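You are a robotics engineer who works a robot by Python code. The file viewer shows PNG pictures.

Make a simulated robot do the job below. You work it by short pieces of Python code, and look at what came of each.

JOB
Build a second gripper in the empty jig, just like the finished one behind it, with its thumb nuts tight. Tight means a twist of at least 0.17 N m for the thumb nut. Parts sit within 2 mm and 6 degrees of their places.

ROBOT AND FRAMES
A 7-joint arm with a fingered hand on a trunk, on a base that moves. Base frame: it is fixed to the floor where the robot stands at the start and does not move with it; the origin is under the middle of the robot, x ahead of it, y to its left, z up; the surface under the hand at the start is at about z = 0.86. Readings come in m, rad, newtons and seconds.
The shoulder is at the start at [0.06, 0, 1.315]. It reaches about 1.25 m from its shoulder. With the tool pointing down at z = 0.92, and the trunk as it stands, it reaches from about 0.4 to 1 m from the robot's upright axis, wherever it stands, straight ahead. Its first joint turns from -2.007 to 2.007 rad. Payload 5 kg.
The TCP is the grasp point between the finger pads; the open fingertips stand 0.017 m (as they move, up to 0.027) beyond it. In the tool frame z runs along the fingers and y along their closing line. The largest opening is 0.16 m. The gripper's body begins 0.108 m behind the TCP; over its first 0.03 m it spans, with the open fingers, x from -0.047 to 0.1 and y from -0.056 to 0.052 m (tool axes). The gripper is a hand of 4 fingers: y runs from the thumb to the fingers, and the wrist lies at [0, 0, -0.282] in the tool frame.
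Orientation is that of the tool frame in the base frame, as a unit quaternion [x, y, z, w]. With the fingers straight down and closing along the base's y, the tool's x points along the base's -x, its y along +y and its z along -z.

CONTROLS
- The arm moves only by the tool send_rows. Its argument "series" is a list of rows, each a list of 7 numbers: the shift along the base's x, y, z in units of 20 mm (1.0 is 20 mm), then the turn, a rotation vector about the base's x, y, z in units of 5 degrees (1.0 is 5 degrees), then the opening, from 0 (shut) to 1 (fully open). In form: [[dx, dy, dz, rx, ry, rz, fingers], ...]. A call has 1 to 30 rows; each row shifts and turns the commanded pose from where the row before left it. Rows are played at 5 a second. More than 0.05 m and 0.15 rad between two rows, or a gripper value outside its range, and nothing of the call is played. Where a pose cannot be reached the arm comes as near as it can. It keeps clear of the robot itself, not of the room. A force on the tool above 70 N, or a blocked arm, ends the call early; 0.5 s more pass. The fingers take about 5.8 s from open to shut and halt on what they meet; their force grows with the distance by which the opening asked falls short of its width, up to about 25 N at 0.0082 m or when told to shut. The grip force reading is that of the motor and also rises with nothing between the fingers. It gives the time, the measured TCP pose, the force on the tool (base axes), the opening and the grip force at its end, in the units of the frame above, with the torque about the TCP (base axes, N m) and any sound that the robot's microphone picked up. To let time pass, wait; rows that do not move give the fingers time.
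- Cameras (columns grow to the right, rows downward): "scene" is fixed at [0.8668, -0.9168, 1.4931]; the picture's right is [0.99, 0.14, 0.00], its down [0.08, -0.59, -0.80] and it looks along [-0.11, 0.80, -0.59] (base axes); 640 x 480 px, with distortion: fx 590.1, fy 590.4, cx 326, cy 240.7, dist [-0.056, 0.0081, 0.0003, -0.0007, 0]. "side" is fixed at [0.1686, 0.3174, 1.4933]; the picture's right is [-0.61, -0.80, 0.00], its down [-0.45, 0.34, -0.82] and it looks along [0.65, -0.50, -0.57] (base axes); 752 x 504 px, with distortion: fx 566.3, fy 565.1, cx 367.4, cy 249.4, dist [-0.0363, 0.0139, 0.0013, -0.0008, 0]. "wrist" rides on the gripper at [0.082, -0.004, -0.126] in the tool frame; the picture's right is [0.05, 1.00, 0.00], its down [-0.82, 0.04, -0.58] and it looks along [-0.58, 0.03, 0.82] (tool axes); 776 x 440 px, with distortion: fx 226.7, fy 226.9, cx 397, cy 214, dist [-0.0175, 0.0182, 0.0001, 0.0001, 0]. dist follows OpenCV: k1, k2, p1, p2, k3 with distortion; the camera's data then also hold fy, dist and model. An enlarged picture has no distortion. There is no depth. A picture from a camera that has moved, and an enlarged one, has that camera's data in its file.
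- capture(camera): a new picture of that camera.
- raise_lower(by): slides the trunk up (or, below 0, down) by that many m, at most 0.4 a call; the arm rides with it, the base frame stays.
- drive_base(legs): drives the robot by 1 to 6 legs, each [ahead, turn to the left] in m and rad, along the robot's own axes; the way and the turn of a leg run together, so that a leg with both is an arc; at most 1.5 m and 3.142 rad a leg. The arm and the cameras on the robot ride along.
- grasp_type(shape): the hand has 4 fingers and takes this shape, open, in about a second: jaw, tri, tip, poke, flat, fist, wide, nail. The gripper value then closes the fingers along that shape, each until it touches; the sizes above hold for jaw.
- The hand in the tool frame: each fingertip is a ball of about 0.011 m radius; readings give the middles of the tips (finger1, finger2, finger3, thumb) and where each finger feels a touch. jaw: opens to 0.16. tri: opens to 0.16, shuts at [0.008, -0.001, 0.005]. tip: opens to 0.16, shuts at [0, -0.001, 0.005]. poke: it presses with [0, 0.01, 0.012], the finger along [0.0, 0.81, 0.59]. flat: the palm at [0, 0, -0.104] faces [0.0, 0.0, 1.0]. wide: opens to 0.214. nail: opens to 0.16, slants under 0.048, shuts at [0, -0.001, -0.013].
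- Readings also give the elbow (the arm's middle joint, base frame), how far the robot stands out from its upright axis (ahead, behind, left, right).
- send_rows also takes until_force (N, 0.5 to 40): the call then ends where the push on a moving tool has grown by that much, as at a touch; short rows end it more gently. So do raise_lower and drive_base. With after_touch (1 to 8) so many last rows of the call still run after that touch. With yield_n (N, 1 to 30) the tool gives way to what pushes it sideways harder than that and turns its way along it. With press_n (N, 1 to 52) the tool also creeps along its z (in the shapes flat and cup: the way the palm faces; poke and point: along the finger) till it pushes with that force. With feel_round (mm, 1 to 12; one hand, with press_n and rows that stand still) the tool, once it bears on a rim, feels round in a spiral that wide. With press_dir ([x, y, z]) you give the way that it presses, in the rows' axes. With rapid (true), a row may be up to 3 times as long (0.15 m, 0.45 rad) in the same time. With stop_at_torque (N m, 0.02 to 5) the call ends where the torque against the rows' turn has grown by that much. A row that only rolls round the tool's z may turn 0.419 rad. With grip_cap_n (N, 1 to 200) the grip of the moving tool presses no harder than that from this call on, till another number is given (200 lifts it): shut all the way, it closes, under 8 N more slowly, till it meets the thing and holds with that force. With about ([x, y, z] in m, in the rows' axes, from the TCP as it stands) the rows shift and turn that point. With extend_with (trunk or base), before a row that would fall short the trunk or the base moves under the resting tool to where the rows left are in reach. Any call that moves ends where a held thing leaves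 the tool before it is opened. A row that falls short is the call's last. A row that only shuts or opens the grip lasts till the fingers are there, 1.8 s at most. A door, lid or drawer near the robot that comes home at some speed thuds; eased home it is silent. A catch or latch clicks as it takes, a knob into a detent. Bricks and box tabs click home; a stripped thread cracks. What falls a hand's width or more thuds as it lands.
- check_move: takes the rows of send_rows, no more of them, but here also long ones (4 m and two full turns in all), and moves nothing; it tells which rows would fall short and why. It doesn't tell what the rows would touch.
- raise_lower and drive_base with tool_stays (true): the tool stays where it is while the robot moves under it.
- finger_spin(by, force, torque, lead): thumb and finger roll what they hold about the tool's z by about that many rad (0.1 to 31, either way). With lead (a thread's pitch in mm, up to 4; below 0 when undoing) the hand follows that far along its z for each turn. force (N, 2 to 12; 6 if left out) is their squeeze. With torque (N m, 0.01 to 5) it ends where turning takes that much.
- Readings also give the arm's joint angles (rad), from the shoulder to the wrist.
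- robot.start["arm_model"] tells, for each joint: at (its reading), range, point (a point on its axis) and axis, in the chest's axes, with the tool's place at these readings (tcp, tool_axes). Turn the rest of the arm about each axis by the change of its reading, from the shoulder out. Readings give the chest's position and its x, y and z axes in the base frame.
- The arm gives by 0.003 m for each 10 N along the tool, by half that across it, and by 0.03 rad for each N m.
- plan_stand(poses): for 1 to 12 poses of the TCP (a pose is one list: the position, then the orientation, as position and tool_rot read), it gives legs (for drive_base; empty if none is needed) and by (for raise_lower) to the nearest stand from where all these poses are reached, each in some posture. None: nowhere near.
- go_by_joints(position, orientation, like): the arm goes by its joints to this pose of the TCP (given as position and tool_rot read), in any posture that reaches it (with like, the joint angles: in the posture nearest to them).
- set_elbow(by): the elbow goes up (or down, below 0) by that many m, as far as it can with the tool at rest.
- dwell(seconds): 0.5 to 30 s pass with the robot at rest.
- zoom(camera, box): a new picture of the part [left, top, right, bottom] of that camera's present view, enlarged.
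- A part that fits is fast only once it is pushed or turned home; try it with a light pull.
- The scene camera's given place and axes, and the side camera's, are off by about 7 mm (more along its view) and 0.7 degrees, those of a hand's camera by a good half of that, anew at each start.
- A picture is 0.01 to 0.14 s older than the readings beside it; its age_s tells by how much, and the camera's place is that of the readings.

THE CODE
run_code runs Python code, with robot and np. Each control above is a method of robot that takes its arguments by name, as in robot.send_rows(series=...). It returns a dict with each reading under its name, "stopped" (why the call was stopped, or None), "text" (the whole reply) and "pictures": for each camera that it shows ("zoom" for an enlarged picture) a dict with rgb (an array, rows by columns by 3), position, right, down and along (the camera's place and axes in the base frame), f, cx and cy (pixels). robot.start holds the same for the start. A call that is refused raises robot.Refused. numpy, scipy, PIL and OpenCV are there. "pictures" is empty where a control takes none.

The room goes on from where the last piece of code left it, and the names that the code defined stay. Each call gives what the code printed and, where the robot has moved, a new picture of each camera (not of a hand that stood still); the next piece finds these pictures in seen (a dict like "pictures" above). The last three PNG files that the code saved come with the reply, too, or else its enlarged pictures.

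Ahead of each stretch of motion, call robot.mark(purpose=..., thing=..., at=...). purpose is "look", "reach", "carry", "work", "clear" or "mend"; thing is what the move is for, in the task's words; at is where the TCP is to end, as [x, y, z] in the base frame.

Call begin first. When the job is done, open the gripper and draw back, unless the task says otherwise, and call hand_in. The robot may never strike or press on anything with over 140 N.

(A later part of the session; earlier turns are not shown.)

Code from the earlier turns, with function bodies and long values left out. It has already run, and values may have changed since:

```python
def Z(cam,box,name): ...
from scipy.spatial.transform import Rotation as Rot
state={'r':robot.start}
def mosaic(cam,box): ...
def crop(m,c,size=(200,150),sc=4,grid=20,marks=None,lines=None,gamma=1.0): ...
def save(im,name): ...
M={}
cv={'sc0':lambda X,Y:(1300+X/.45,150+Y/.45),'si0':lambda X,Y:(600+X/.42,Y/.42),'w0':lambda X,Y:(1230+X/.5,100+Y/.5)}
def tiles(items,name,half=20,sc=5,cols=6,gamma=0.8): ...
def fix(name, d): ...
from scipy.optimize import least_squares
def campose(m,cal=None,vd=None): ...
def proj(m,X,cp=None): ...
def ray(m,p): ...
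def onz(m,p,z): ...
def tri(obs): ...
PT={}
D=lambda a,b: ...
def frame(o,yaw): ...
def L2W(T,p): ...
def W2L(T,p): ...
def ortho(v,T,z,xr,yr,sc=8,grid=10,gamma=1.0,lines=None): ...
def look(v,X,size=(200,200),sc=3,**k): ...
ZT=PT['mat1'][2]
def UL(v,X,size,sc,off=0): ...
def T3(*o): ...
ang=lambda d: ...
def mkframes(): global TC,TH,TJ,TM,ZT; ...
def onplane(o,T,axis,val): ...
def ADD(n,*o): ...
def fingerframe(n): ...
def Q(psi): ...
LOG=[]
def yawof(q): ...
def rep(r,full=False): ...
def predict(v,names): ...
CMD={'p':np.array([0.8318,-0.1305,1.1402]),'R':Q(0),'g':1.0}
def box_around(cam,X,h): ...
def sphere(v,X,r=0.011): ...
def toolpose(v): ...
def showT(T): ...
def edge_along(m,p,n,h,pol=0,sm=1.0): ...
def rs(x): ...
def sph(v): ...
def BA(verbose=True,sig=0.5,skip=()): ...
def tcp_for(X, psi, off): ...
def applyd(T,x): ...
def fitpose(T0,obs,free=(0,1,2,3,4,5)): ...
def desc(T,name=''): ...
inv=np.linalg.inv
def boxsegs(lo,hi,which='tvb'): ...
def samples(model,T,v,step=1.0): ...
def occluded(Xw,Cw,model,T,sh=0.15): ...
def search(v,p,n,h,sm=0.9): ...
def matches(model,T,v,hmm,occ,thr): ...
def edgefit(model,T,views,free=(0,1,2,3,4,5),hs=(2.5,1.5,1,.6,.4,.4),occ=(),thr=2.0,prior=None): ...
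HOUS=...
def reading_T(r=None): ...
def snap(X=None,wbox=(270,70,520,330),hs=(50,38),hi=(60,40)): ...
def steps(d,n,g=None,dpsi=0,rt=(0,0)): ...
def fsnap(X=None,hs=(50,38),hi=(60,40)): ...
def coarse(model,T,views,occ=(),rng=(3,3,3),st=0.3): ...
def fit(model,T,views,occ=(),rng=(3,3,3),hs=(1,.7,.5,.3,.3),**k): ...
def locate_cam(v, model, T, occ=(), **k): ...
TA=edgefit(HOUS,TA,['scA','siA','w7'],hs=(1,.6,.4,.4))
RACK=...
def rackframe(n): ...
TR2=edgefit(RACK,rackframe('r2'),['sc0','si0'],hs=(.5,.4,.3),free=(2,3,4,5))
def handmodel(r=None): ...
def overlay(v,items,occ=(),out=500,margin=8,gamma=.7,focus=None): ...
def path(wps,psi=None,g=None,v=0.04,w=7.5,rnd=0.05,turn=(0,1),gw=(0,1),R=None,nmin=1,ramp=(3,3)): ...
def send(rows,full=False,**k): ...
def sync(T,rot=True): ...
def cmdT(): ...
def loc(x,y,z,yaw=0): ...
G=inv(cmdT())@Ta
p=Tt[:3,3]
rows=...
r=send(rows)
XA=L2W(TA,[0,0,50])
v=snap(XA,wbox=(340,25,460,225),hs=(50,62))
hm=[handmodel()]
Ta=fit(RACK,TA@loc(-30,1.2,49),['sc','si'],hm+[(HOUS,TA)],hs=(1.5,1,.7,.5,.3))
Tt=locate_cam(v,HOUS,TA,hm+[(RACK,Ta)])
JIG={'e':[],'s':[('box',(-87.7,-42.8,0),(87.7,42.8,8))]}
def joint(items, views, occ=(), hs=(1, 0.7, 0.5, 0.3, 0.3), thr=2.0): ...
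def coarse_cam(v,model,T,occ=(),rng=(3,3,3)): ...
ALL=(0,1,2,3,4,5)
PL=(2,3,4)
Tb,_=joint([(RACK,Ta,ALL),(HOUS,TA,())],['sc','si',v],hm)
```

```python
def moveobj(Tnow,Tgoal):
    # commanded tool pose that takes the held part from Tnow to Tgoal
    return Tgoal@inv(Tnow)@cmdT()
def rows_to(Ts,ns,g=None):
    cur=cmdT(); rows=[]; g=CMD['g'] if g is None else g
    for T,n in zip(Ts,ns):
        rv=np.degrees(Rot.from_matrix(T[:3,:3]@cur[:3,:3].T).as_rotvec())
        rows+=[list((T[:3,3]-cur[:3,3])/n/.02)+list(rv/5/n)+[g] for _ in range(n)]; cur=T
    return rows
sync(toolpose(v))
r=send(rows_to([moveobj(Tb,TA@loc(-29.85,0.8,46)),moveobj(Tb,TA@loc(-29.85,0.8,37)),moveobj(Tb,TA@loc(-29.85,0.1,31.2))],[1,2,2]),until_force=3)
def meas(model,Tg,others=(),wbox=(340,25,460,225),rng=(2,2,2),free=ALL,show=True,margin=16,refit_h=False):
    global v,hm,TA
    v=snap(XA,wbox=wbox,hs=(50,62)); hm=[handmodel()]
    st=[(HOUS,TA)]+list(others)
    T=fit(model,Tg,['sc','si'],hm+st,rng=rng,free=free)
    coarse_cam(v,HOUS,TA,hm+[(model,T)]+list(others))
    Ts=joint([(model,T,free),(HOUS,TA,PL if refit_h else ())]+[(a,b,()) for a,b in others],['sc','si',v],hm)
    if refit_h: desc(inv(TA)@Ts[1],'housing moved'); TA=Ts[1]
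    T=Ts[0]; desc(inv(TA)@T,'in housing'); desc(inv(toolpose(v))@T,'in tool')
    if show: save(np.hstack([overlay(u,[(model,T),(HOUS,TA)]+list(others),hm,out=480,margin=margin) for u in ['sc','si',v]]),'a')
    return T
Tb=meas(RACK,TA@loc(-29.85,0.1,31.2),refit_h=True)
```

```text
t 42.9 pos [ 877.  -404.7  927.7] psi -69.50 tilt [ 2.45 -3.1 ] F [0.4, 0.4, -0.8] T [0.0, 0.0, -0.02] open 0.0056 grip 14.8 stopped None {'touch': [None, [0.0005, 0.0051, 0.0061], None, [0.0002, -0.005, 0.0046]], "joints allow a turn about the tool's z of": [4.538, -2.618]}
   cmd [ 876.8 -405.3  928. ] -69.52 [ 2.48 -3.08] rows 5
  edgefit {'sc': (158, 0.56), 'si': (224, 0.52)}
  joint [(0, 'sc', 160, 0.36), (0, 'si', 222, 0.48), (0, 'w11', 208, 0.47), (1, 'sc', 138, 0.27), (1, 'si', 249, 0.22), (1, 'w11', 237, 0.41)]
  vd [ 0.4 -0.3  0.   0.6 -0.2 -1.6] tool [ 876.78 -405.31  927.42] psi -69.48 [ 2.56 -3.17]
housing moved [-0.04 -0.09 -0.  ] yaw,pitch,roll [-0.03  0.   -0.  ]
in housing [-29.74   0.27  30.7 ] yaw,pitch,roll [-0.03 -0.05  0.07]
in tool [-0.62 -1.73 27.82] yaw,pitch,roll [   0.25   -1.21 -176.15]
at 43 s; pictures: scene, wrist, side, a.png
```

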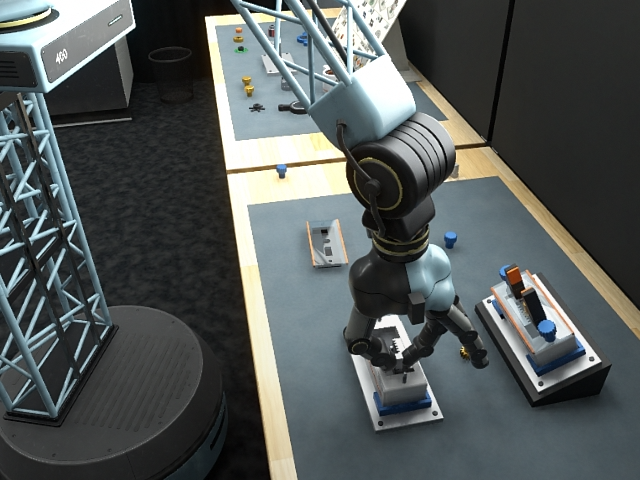

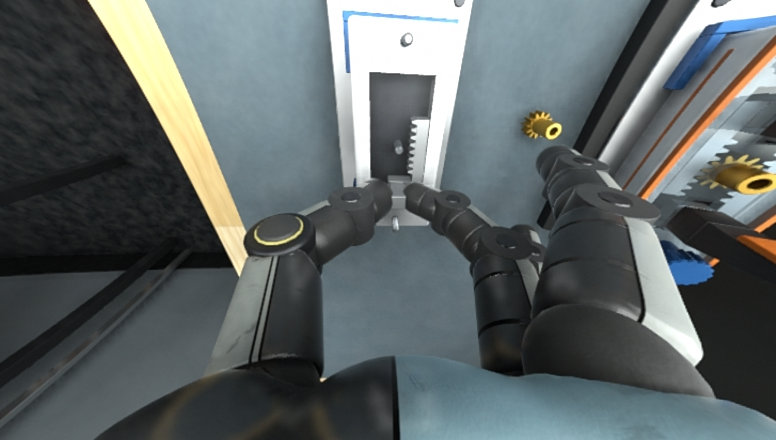

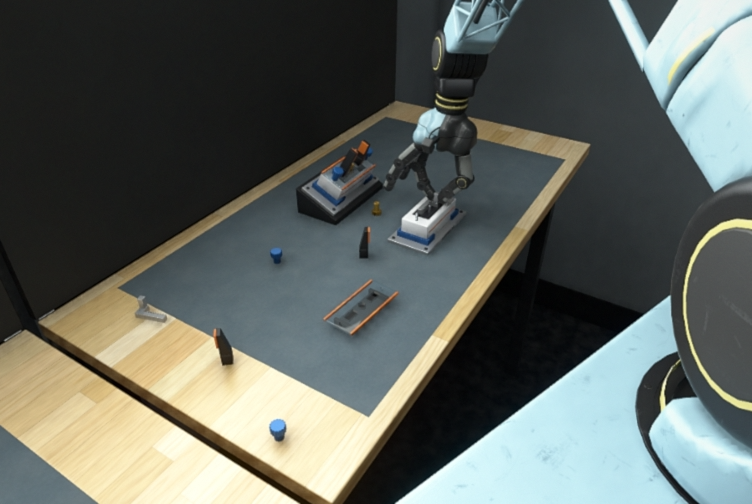

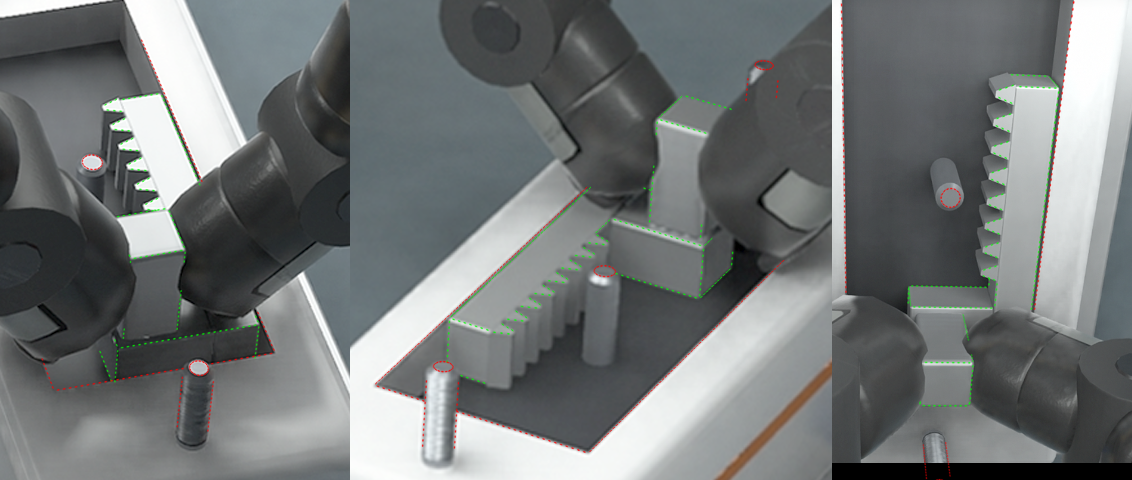

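```python
nn=-TJ[:3,1]
print('table back edge',onz('sc0',cv['sc0'](740,327),ZT)@nn, onz('si0',cv['si0'](10,705),ZT)@nn, 'rack2',TR2[:3,3]@nn)
sync(toolpose(v))
r=send(rows_to([moveobj(Tb,TA@loc(-29.85,-0.2,29.95))],[1]))
psi=ang(TR2[:,0]); tgt=tcp_for(TR2[:3,3],psi,[0,-0.15,28.5])
robot.mark(purpose='clear',thing='first rack',at=(CMD['p']+[0,0,.04]).tolist())
r=send([[0,0,0,0,0,0,0.0145/0.16]]); print(r['fingertips'])
```

```text
table back edge 1.1014289524527954 1.1003224769917608 rack2 0.9702445543211233
t 43.3 pos [ 875.7 -405.1  926.8] psi -69.50 tilt [ 2.45 -3.1 ] F [-0.1, 1.1, 0.2] T [0.0, -0.01, -0.01] open 0.0056 grip 13.6 stopped None {'touch': [None, [-0.0001, 0.0051, 0.0064], None, [0.0001, -0.005, 0.0044]], "joints allow a turn about the tool's z of": [4.538, -2.618]}
   cmd [ 877.2 -405.2  926.7] -69.45 [ 2.54 -3.26] rows 1
t 44.7 pos [ 877.6 -405.   926.8] psi -69.50 tilt [ 2.55 -3.16] F [0.9, 0.2, 0.3] T [0.01, -0.01, 0.0] open 0.0147 grip 0.0 stopped None {'mean force': [0.41, 0.29, 0.25], 'touch': [None, None, None, [-0.0082, -0.0203, 0.0178]], "joints allow a turn about the tool's z of": [4.538, -2.618]}
   cmd [ 877.2 -405.2  926.7] -69.45 [ 2.54 -3.26] rows 1
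[[0.0295, 0.0947, 0.0038], [0.0001, 0.0174, 0.0057], [-0.0305, 0.0954, 0.0051], [0.0001, -0.0189, 0.0031]]
at 45 s; pictures: scene, wrist, side
```

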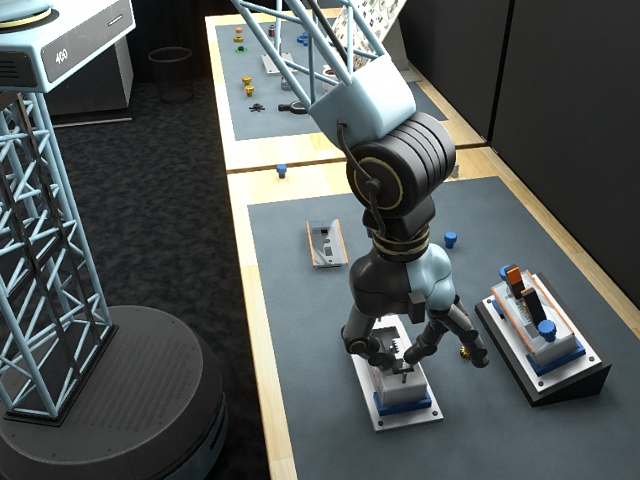

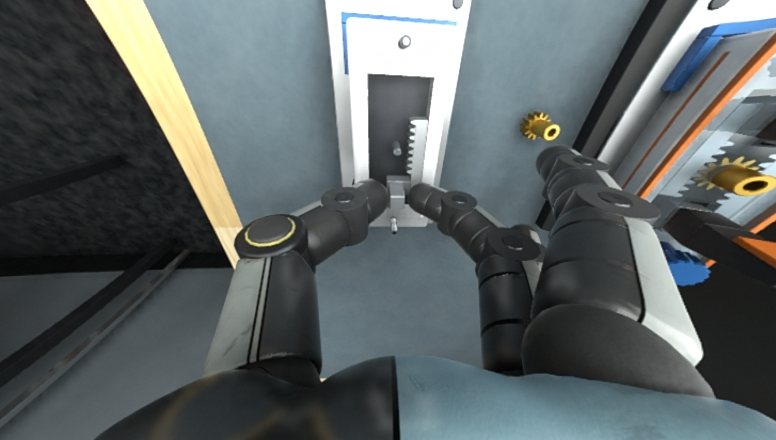

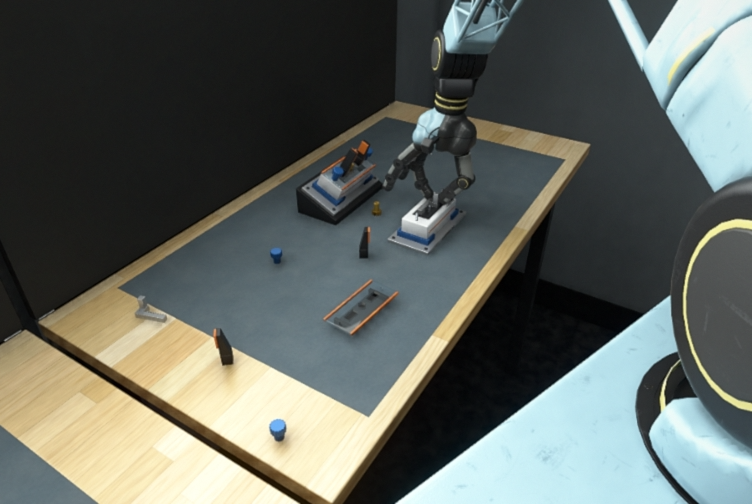

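```python
TB_=meas(RACK,TA@loc(-29.85,-0.2,30),refit_h=True,show=False)
save(ortho(v,TA,39.9,(-40,25),(-24,12),12,5),'a')
```

```text
edgefit {'sc': (202, 0.35), 'si': (270, 0.43)}
  joint [(0, 'sc', 201, 0.36), (0, 'si', 269, 0.45), (0, 'w12', 269, 0.43), (1, 'sc', 140, 0.3), (1, 'si', 255, 0.19), (1, 'w12', 236, 0.43)]
  vd [ 0.4 -0.5  0.4 -0.3  0.1 -0.3] tool [ 877.32 -404.13  927.3 ] psi -69.43 [ 2.54 -3.2 ]
housing moved [0.01 0.22 0.  ] yaw,pitch,roll [-0.13  0.   -0.  ]
in housing [-29.03  -0.12  30.15] yaw,pitch,roll [0.16 0.07 0.59]
in tool [-0.83 -2.58 28.2 ] yaw,pitch,roll [   0.24   -1.3  -175.6 ]
at 45 s; pictures: a.png
```

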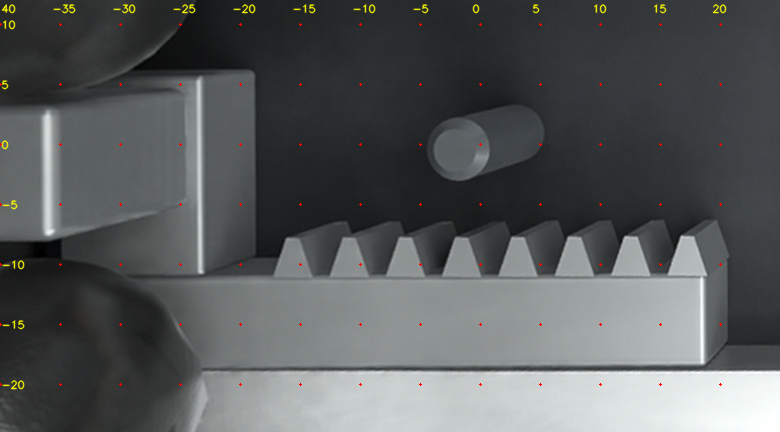

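```python
sync(toolpose(v))
psi=ang(TR2[:,0]); tgt=tcp_for(TR2[:3,3],psi,[0,-0.15,29.0])
robot.mark(purpose='reach',thing='second rack',at=tgt.tolist())
p=CMD['p']
rows=path([[p[0],p[1],ZT+.135],[tgt[0],tgt[1],ZT+.115],tgt+[0,0,.026]],psi=psi,g=0.022/0.16,v=0.038,gw=(0.15,0.4),rnd=0.04,turn=(0.1,.85),ramp=(5,5))
r=send(rows); print(r['fingertips'])
```

```text
t 49.8 pos [967.9 173.5 914. ] psi -141.83 tilt [ 0.04 -0.11] F [-0.3, 1.0, 0.8] T [0.04, -0.03, -0.01] open 0.0205 grip 0.1 stopped None {"joints allow a turn about the tool's z of": [2.443, -4.712]}
   cmd [969.4 175.3 915.6] -141.87 [-0. -0.] rows 23
[[0.0291, 0.1234, -0.0139], [-0.0002, 0.0204, 0.0073], [-0.0298, 0.1231, -0.0137], [0.0005, -0.023, 0.0043]]
at 50 s; pictures: scene, wrist, side
```

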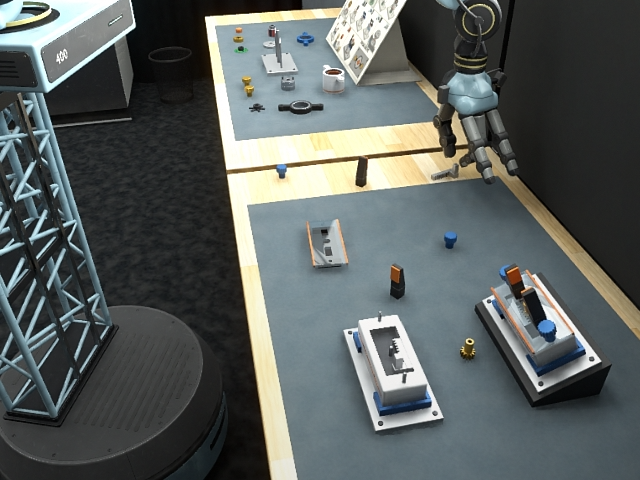

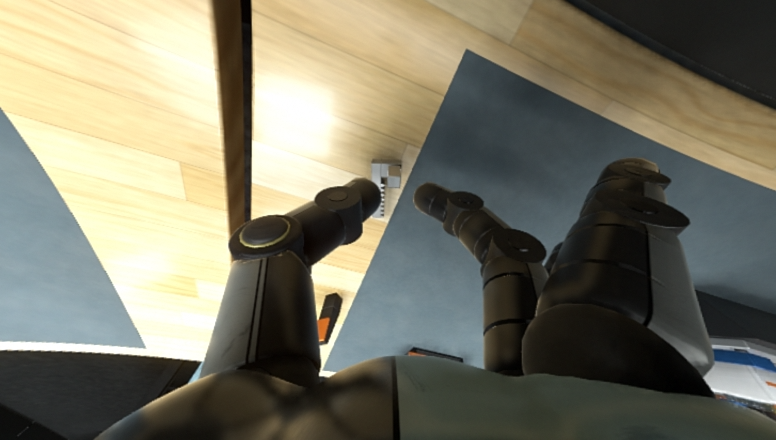

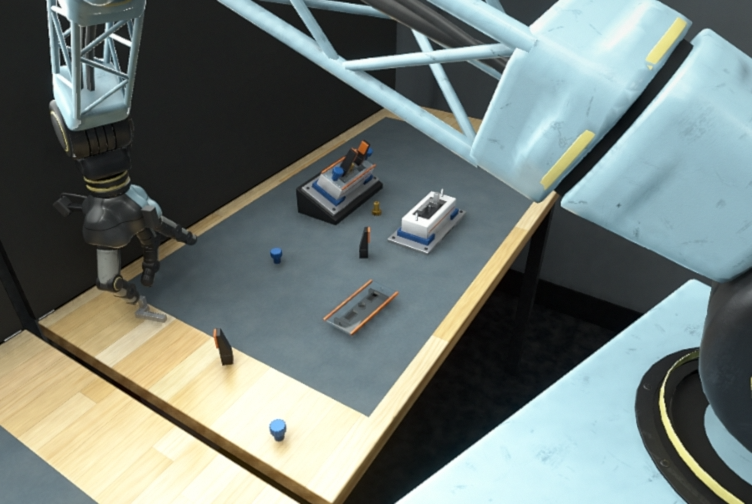

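```python
v=snap(XA,wbox=(350,40,480,225),hs=(50,62)); hm=[handmodel()]
TB_,TA2=joint([(RACK,TB_,ALL),(HOUS,TA,PL)],['sc','si']); desc(inv(TA)@TA2,'h moved'); TA=TA2; desc(inv(TA)@TB_,'rackB')
def matmodel():
    T=frame(PT['mat1'],ang(PT['mat2']-PT['mat1'])); L=np.linalg.norm(PT['mat2']-PT['mat1'])*1000
    e=[('seg',(x,0,0),(x+1.5,0,0)) for x in np.arange(1,L-2,5)]+[('seg',(X,-y,0),(X,-y-1.5,0)) for y in np.arange(1,300,5) for X in(0,L)]
    return {'e':e,'s':[]},T
MAT,TMAT=matmodel()
coarse_cam(v,RACK,TR2,hm)
joint([(RACK,TR2,()),(MAT,TMAT,())],[v],hm)
Tt=toolpose(v); desc(inv(Tt)@TR2,'in tool')
save(np.hstack([overlay(v,[(RACK,TR2),(MAT,TMAT)],hm,out=400,margin=12),overlay('sc',[(RACK,TB_),(HOUS,TA)],out=400,margin=12)]),'a')
```

```text
joint [(0, 'sc', 262, 0.33), (0, 'si', 292, 0.45), (1, 'sc', 337, 0.33), (1, 'si', 319, 0.21)]
h moved [0.   0.03 0.  ] yaw,pitch,roll [ 0. -0.  0.]
rackB [-29.05  -0.22  30.05] yaw,pitch,roll [0.31 0.01 0.41]
  joint [(0, 'w13', 258, 0.4), (1, 'w13', 33, 1.36)]
  vd [ 0.2  0.8  1.3  1.1 -1.   1. ] tool [969.56 172.37 914.01] psi -141.83 [-0.02 -0.07]
in tool [ 1.68 -2.63 53.38] yaw,pitch,roll [-179.96    0.04  179.94]
at 50 s; pictures: a.png
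```

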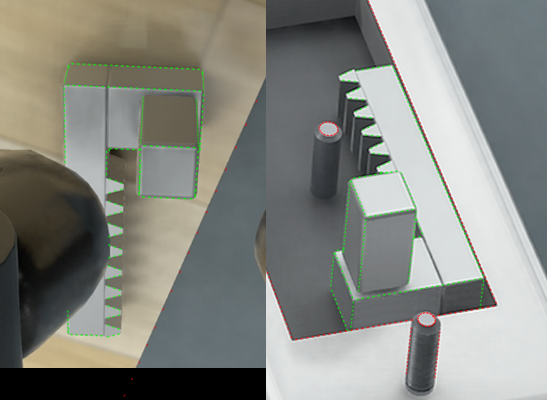

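```python
sync(Tt)
r=send(path([tgt+[0,0,.012],tgt],psi=psi,g=0.018/0.16,v=0.008,gw=(0.3,1),ramp=(2,3)))
v=snap(TR2[:3,3],wbox=(350,150,470,222)); hm=[handmodel()]
coarse_cam(v,RACK,TR2,hm); joint([(RACK,TR2,()),(MAT,TMAT,())],[v],hm); desc(inv(toolpose(v))@TR2,'in tool')
e=(inv(toolpose(v))@TR2)[:3,3]*1000
if abs(e[0])<1.2 and abs(e[1])<1.5 and 27.9<e[2]<29.8:
    r=send([[0,0,0,0,0,0,0]],grip_cap_n=14)
    robot.mark(purpose='carry',thing='second rack',at=L2W(TA,[29.4,0,59]).tolist())
    G=inv(toolpose(v))@TR2
    Gr=np.eye(4); Gr[:3,:3]=Rot.from_euler('x',3,degrees=True).as_matrix(); G=Gr@G
    Tt=TA@loc(29.3,-1.2,50,180)@inv(G); showT(Tt); p=Tt[:3,3]
    CMD['p']=CMD['p']+[0,.001,0]
    rows=path([[CMD['p'][0],CMD['p'][1],ZT+.12],[p[0],p[1],ZT+.13],p],R=Rot.from_matrix(Tt[:3,:3]),v=0.032,w=5,rnd=0.045,turn=(0.12,0.85),ramp=(7,6))
    r=send(rows); print(r['fingertips'])
save(overlay(v,[(RACK,TR2),(MAT,TMAT)],hm,out=200,margin=12),'a')
```

```text
t 51.0 pos [969.4 177.9 890.9] psi -141.83 tilt [ 0.04 -0.11] F [0.3, -0.1, -0.3] T [0.02, 0.05, -0.01] open 0.018 grip 0.0 stopped None {"joints allow a turn about the tool's z of": [2.443, -4.712]}
   cmd [969.4 175.3 889.6] -141.87 [ 0. -0.] rows 5
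  joint [(0, 'w14', 207, 0.41), (1, 'w14', 10, 1.83)]
  vd [0.3 0.6 0.6 0.9 1.3 0.5] tool [968.77 175.88 890.49] psi -141.77 [-0.06 -0.07]
in tool [ 0.16  0.62 29.86] yaw,pitch,roll [-179.91    0.02  179.91]
at 51 s; pictures: scene, wrist, side, a.png
```

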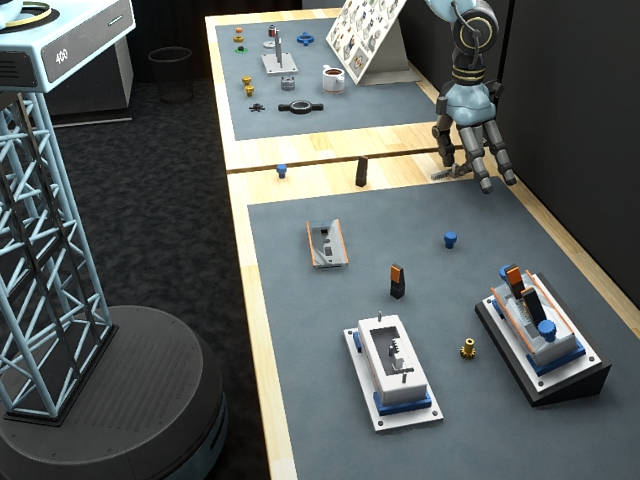

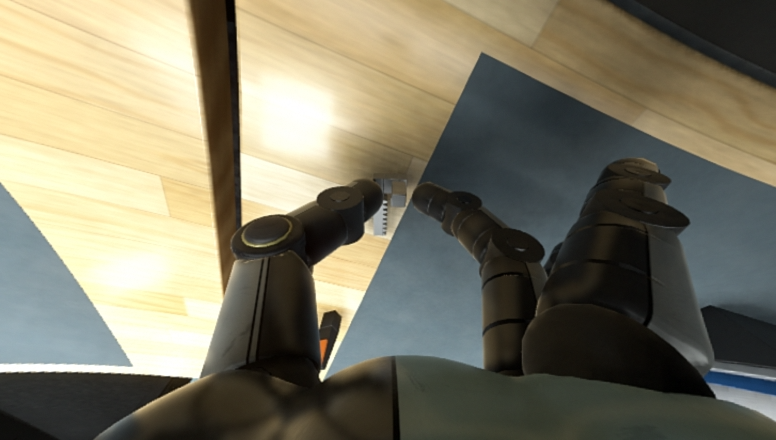

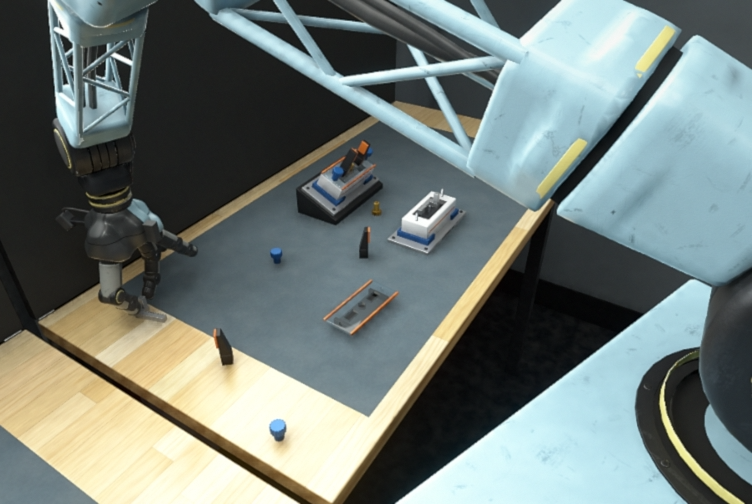

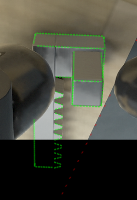

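```python
sync(toolpose(v))
r=send(steps(tgt-CMD['p']-[0,0,.0003],1)+[[0,0,0,0,0,0,0]],grip_cap_n=14)
assert r['finger_force']>10
robot.mark(purpose='carry',thing='second rack',at=L2W(TA,[29.4,0,59]).tolist())
G=inv(cmdT())@TR2
Gr=np.eye(4); Gr[:3,:3]=Rot.from_euler('x',3,degrees=True).as_matrix(); G=Gr@G
Tt=TA@loc(29.3,-1.2,50,180)@inv(G); showT(Tt); p=Tt[:3,3]
CMD['p']=CMD['p']+[0,.001,0]
rows=path([[CMD['p'][0],CMD['p'][1],ZT+.12],[p[0],p[1],ZT+.13],p],R=Rot.from_matrix(Tt[:3,:3]),v=0.032,w=5,rnd=0.045,turn=(0.12,0.85),ramp=(7,6))
r=send(rows); print(r['fingertips'])
Tb=meas(RACK,TA@loc(29.3,-1.2,50,180),[(RACK,TB_)],wbox=(335,70,460,260),rng=(3,3,3))
```

```text
t 52.7 pos [968.4 175.7 889.1] psi -141.83 tilt [-0.07 -0.15] F [-0.7, -0.4, -0.3] T [0.0, 0.02, 0.02] open 0.0058 grip 14.3 stopped None {'touch': [None, [-0.0006, 0.0047, 0.0061], None, [0.0005, -0.0062, 0.0057]], "joints allow a turn about the tool's z of": [2.443, -4.712]}
   cmd [969.4 175.3 889.3] -141.77 [-0.06 -0.07] rows 2
tool [ 857.81 -349.41  947.58] psi -69.82 [ 1.15 -2.95]
t 59.3 pos [ 858.  -349.2  953.2] psi -69.95 tilt [ 1.24 -2.83] F [0.4, 0.0, -1.1] T [0.0, -0.03, -0.01] open 0.0057 grip 14.3 stopped None {'touch': [None, [0.0001, 0.0051, 0.006], None, [-0.0002, -0.0057, 0.0048]], "joints allow a turn about the tool's z of": [4.538, -2.793]}
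   cmd [ 857.8 -349.4  951.8] -69.82 [ 1.15 -2.95] rows 30
t 60.0 pos [ 856.9 -349.4  948.9] psi -69.95 tilt [ 1.24 -2.83] F [-0.8, -1.2, -0.8] T [0.0, 0.01, 0.02] open 0.0057 grip 13.8 stopped None {'touch': [None, [0.0003, 0.0039, 0.0059], None, [-0.0003, -0.0057, 0.005]], "joints allow a turn about the tool's z of": [4.538, -2.793]}
   cmd [ 857.8 -349.4  947.6] -69.82 [ 1.15 -2.95] rows 1
[[0.0303, 0.095, 0.0056], [-0.0002, 0.0128, 0.0057], [-0.03, 0.0953, 0.0035], [0.0, -0.0151, 0.0037]]
  edgefit {'sc': (260, 0.29), 'si': (146, 0.57)}
  joint [(0, 'sc', 260, 0.33), (0, 'si', 145, 0.57), (0, 'w15', 154, 0.64), (1, 'sc', 260, 0.36), (1, 'si', 154, 0.15), (1, 'w15', 203, 0.2), (2, 'sc', 260, 0.36), (2, 'si', 34, 0.57), (2, 'w15', 178, 0.93)]
  vd [ 0.1 -0.7  1.6 -0.6 -1.1  0.4] tool [ 858.58 -348.7   948.41] psi -69.97 [ 1.19 -2.76]
in housing [30.11 -3.29 51.72] yaw,pitch,roll [179.96   1.03   1.25]
in tool [ 0.34 -0.45 27.82] yaw,pitch,roll [-179.97   -0.9   178.34]
at 60 s; pictures: scene, wrist, side, a.png
```

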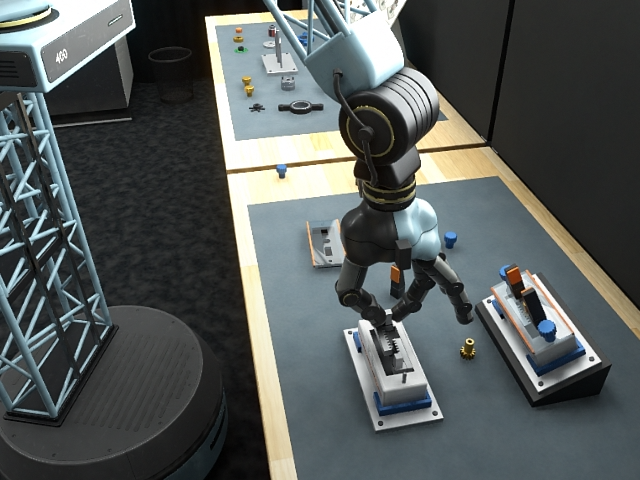

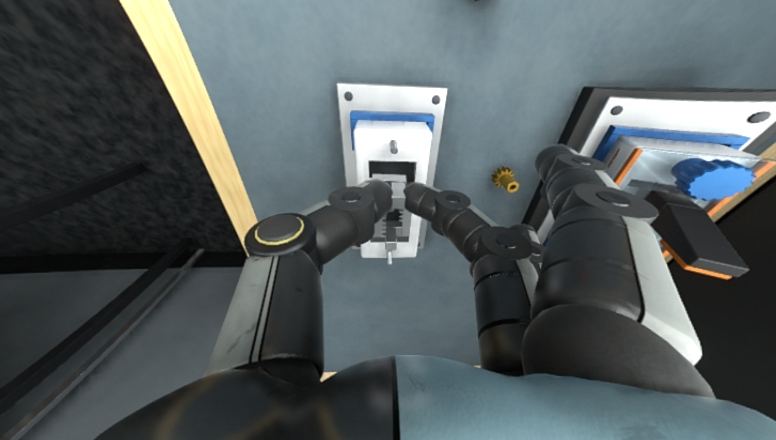

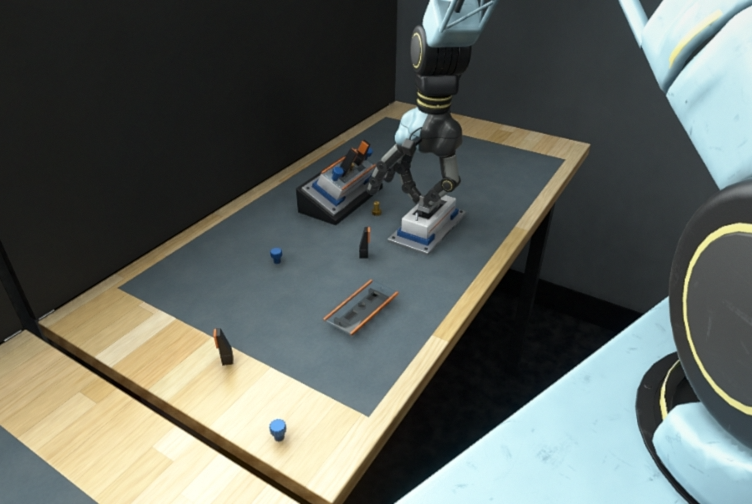

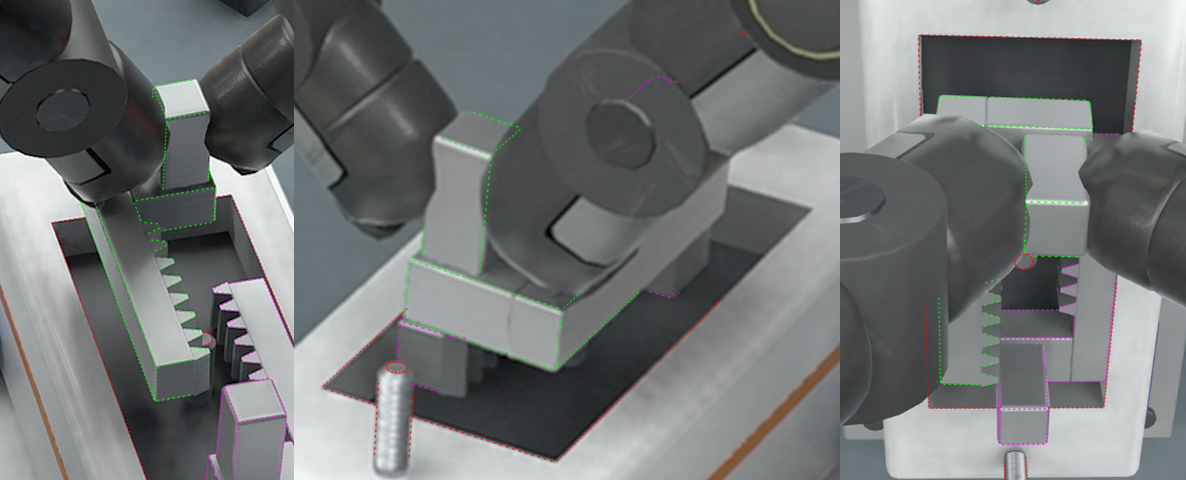

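```python
sync(toolpose(v))
r=send(rows_to([moveobj(Tb,TA@loc(29.15,-1.2,47,180)),moveobj(Tb,TA@loc(29.15,-1.2,37,180)),moveobj(Tb,TA@loc(29.15,-0.3,31.0,180))],[2,3,2]),until_force=3)
Tb=meas(RACK,TA@loc(29.15,-0.3,31,180),[(RACK,TB_)],wbox=(335,110,460,290),refit_h=True)
```

```text
t 61.9 pos [ 856.7 -351.1  927.9] psi -69.81 tilt [-0.51 -1.74] F [-0.5, -0.5, -1.5] T [0.03, 0.0, -0.02] open 0.0057 grip 14.3 stopped None {'touch': [None, [0.0002, 0.0056, 0.0067], None, [-0.0001, -0.0063, 0.0049]], "joints allow a turn about the tool's z of": [4.538, -2.793]}
   cmd [ 856.5 -349.9  927.7] -69.9 [-0.21 -1.93] rows 7
  edgefit {'sc': (187, 0.32), 'si': (74, 0.26)}
  joint [(0, 'sc', 188, 0.61), (0, 'si', 81, 0.52), (0, 'w16', 147, 0.46), (1, 'sc', 269, 0.43), (1, 'si', 152, 0.33), (1, 'w16', 233, 0.2), (2, 'sc', 262, 0.31), (2, 'si', 70, 1.42), (2, 'w16', 252, 0.93)]
  vd [-0.2 -0.2  0.7  1.2 -0.1 -1.1] tool [ 857.54 -350.14  927.51] psi -69.86 [-0.39 -1.83]
housing moved [-0.06  0.03  0.  ] yaw,pitch,roll [ 0.05 -0.    0.  ]
in housing [28.47 -1.22 30.61] yaw,pitch,roll [179.58  -0.25   0.02]
in tool [ 0.22 -0.39 28.02] yaw,pitch,roll [-179.56   -0.78  178.51]
at 62 s; pictures: scene, wrist, side, a.png
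```

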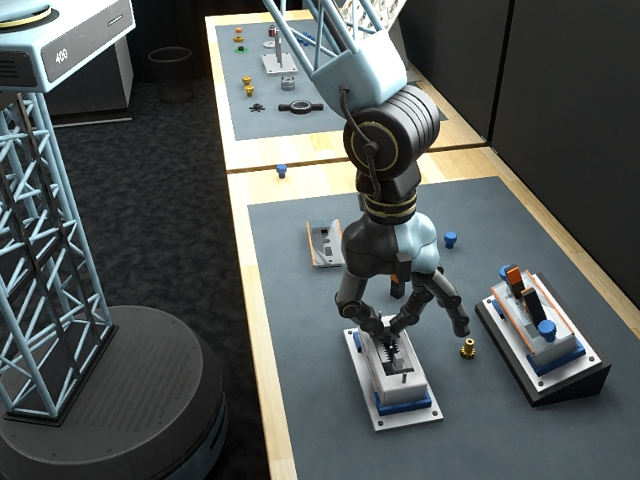

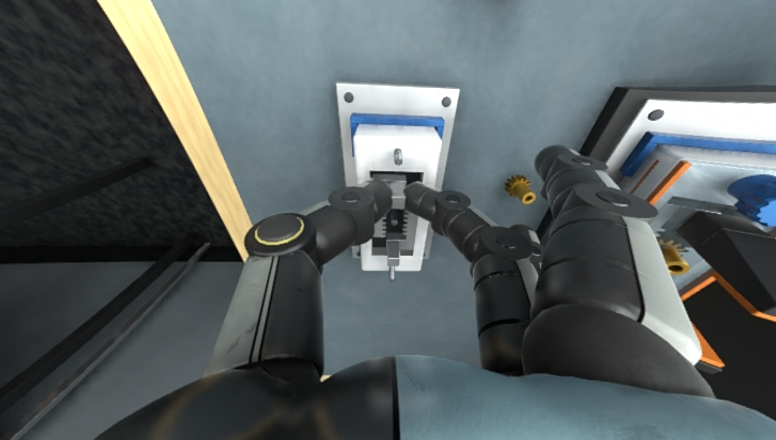

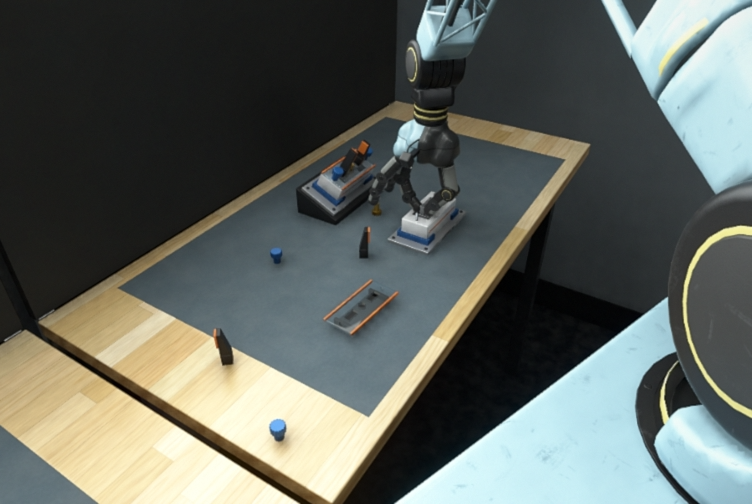

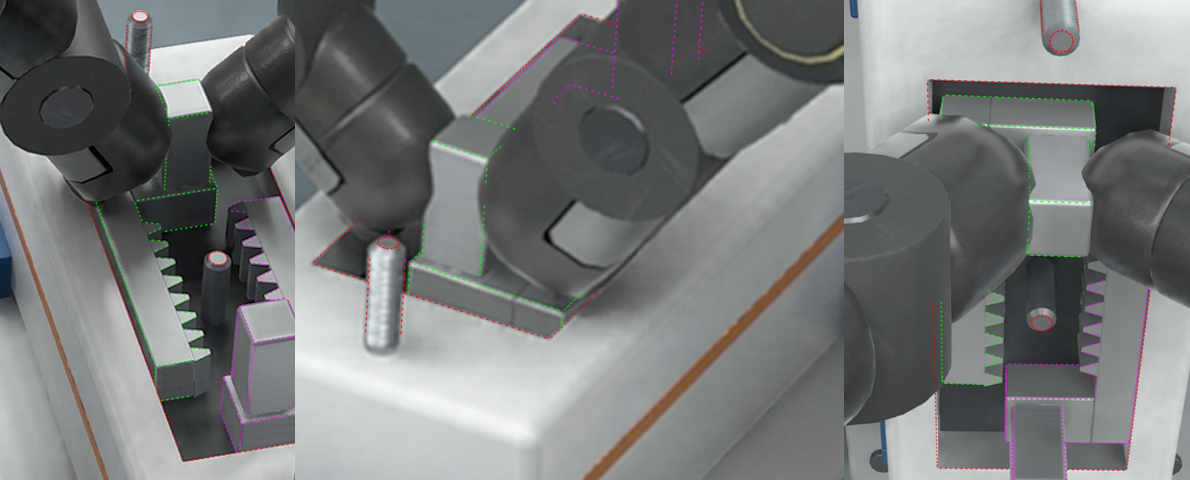

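```python
sync(toolpose(v))
r=send(rows_to([moveobj(Tb,TA@loc(29.1,0.1,30.45,180))],[2]))
Tb=meas(RACK,TA@loc(29.1,0.1,30.45,180),[(RACK,TB_)],wbox=(335,110,460,290),refit_h=True,show=False)
for l in LOG[-4:]: print(l['joint angles'],l['chest position'])
```

```text
t 62.5 pos [ 855.2 -351.   928.7] psi -69.23 tilt [ 0.07 -1.72] F [0.3, -0.3, -0.8] T [0.03, 0.0, 0.01] open 0.0057 grip 13.7 stopped None {'touch': [None, [0.0, 0.0044, 0.006], None, [-0.0003, -0.0052, 0.0059]], "joints allow a turn about the tool's z of": [4.538, -2.793]}
   cmd [ 856.1 -350.1  927.3] -69.44 [-0.15 -1.72] rows 2
  edgefit {'sc': (184, 0.33), 'si': (74, 0.31)}
  joint [(0, 'sc', 186, 0.46), (0, 'si', 70, 0.46), (0, 'w17', 141, 0.4), (1, 'sc', 269, 0.36), (1, 'si', 179, 0.31), (1, 'w17', 239, 0.17), (2, 'sc', 261, 0.31), (2, 'si', 70, 1.06), (2, 'w17', 246, 0.79)]
  vd [-0.2 -0.4  0.5 -0.9  0.2 -0. ] tool [ 856.41 -350.71  927.54] psi -69.37 [ 0.11 -1.75]
housing moved [ 0.   -0.02 -0.  ] yaw,pitch,roll [-0.02  0.   -0.  ]
in housing [28.61 -0.14 30.81] yaw,pitch,roll [-179.59    0.07    0.98]
in tool [ 0.27 -0.22 27.85] yaw,pitch,roll [-179.88   -0.63  179.39]
[0.567, 0.958, 0.113, 1.515, -0.086, 0.642, -0.784] [0.1206, -0.0001, 1.3149]
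[0.565, 0.965, 0.112, 1.511, -0.087, 0.637, -0.784] [0.1204, 0.0, 1.3149]
[0.536, 0.995, 0.08, 1.503, -0.105, 0.616, -0.757] [0.1207, -0.0003, 1.3149]
[0.546, 0.995, 0.091, 1.501, -0.105, 0.621, -0.773] [0.1206, -0.0004, 1.3149]
at 63 s; pictures: scene, wrist, side, 344_zoom.png, 345_zoom.png, 346_zoom.png
```

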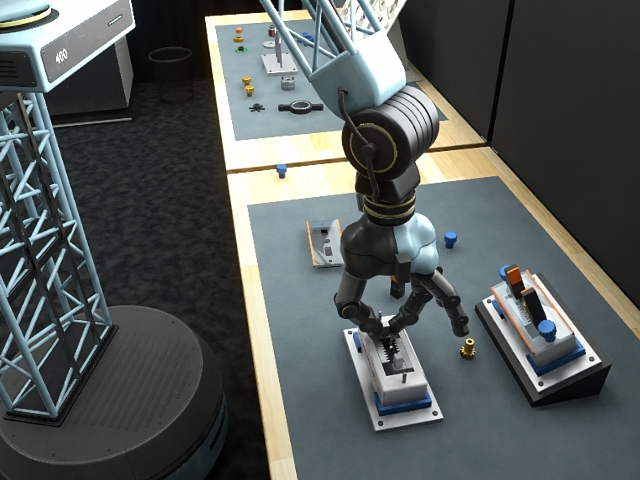

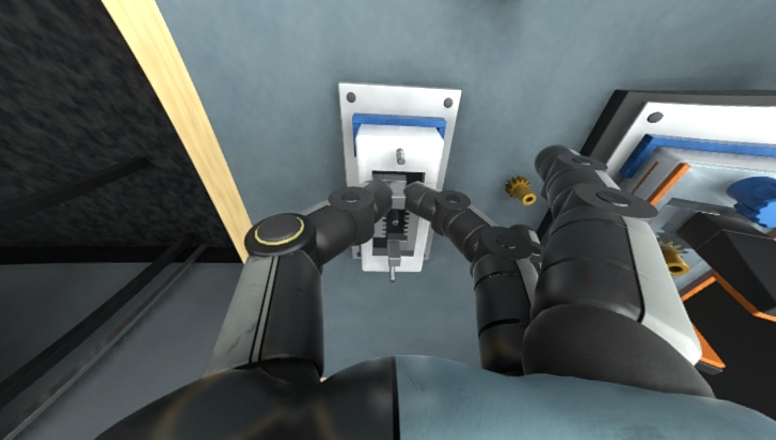

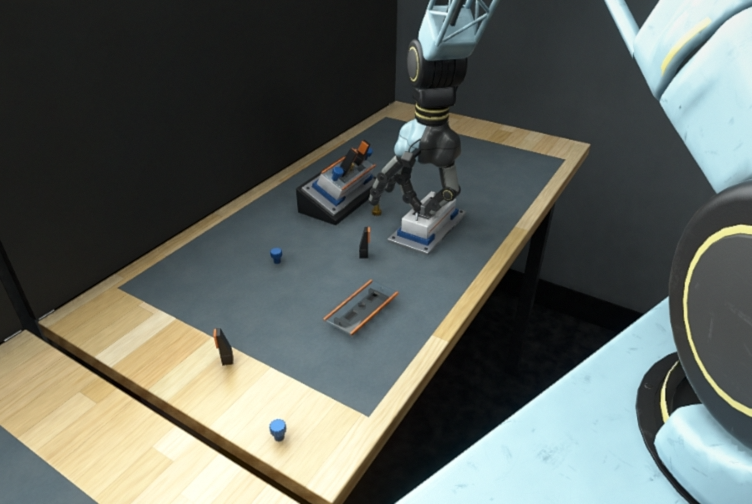

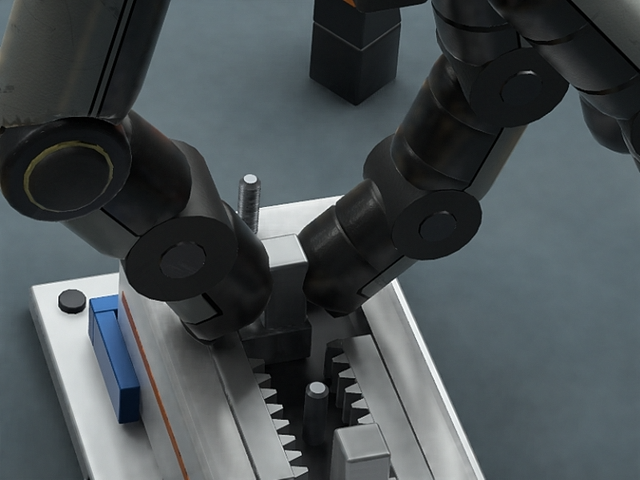

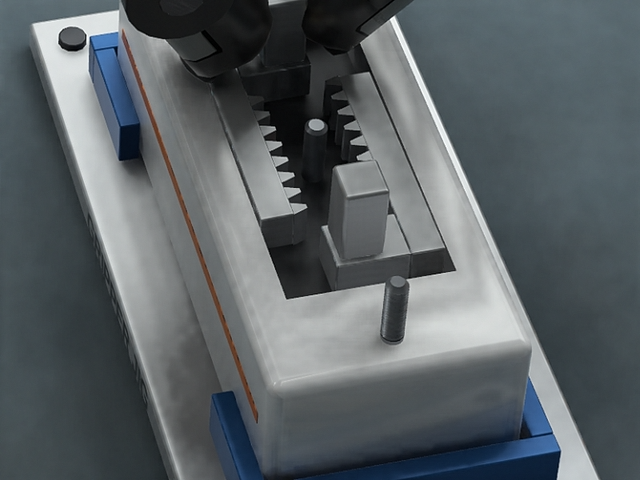

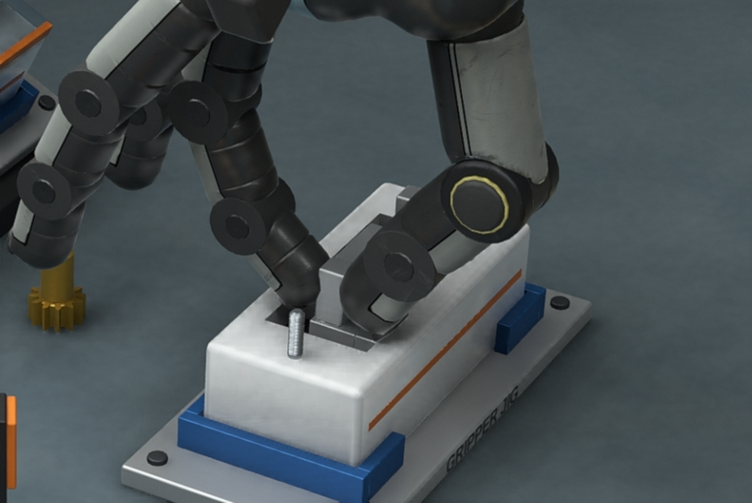

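```python
save(np.vstack([ortho(u,TA,40.3,(-30,45),(-22,24),11,5,gamma=.7) for u in ['sc',v]]),'a')
```

```text
at 63 s; pictures: a.png
```

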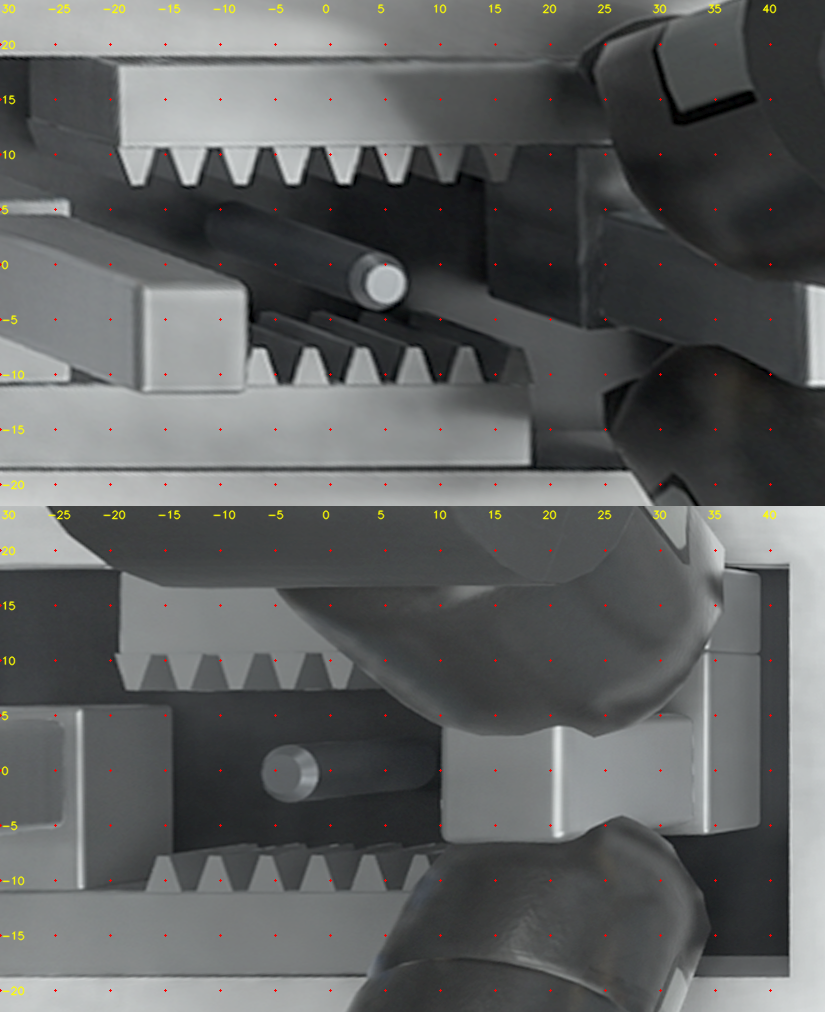

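```python
sync(toolpose(v))
Tg=Tb.copy(); Tg[:3,:3]=Rot.from_euler('z',-0.45,degrees=True).as_matrix()@Tb[:3,:3]; Tg[:3,3]+=TA[:3,:3]@np.array([.0005,.0002,0])
r=send(rows_to([moveobj(Tb,Tg)],[1]))
Tb=meas(RACK,Tg,[(RACK,TB_)],wbox=(335,110,460,290),refit_h=True,show=False)
e=(inv(TA)@Tb)[:3,3]*1000
if abs(e[0]-29.1)<0.4 and e[1]>-0.25:
    robot.mark(purpose='clear',thing='second rack',at=(CMD['p']+[0,0,.04]).tolist())
    r=send([[0,0,0,0,0,0,0.0145/0.16]])
    Tb=meas(RACK,TA@loc(29.1,0.1,30,180),[(RACK,TB_)],wbox=(335,110,460,290),refit_h=True,show=False)
save(np.vstack([ortho(u,TA,40.0,(-30,45),(-22,24),9,5,gamma=.7) for u in ['sc']]),'a')
```

```text
t 63.0 pos [ 855.2 -349.1  927.1] psi -69.81 tilt [ 0.09 -1.88] F [0.1, 0.3, -0.1] T [-0.01, -0.02, 0.02] open 0.0052 grip 13.9 stopped None {'touch': [None, [0.0004, 0.0053, 0.0066], None, [0.0008, -0.0058, 0.0052]], "joints allow a turn about the tool's z of": [4.538, -2.793]}
   cmd [ 856.1 -350.3  927.5] -69.82 [ 0.1  -1.75] rows 1
  edgefit {'sc': (195, 0.52), 'si': (70, 0.33)}
  joint [(0, 'sc', 196, 0.38), (0, 'si', 69, 0.69), (0, 'w18', 135, 0.37), (1, 'sc', 269, 0.32), (1, 'si', 165, 0.25), (1, 'w18', 220, 0.14), (2, 'sc', 262, 0.32), (2, 'si', 72, 1.35), (2, 'w18', 255, 0.82)]
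  vd [-0.4  0.6 -0.2  0.5  0.7 -0.1] tool [ 855.75 -350.08  927.66] psi -69.77 [ 0.1  -1.81]
housing moved [ 0.   -0.01 -0.  ] yaw,pitch,roll [-0.03  0.   -0.  ]
in housing [29.39  0.17 30.93] yaw,pitch,roll [-179.7     0.02    1.16]
in tool [ 0.25 -0.13 27.86] yaw,pitch,roll [179.86  -0.6  179.51]
t 64.2 pos [ 855.  -349.3  927.4] psi -69.80 tilt [ 0.06 -1.72] F [0.5, -0.5, -0.8] T [-0.01, 0.04, 0.0] open 0.0147 grip 0.0 stopped None {'mean force': [0.4, 0.03, -0.43], "joints allow a turn about the tool's z of": [4.538, -2.793]}
   cmd [ 856.1 -350.3  927.5] -69.82 [ 0.1  -1.75] rows 1
  edgefit {'sc': (241, 0.33), 'si': (108, 0.34)}
  joint [(0, 'sc', 217, 0.41), (0, 'si', 109, 0.75), (0, 'w19', 231, 0.73), (1, 'sc', 271, 0.32), (1, 'si', 175, 0.28), (1, 'w19', 242, 0.23), (2, 'sc', 259, 0.31), (2, 'si', 131, 0.55), (2, 'w19', 260, 0.66)]
  vd [-0.9 -0.4  0.7  0.7  0.3 -0.3] tool [ 855.39 -349.83  927.8 ] psi -69.86 [ 0.06 -1.77]
housing moved [-0.    0.01  0.  ] yaw,pitch,roll [ 0.04 -0.    0.  ]
in housing [30.1   0.4  30.13] yaw,pitch,roll [-179.95   -0.06    0.52]
in tool [ 0.62 -0.14 28.8 ] yaw,pitch,roll [179.97  -0.54 178.91]
at 64 s; pictures: scene, wrist, side, a.png
```

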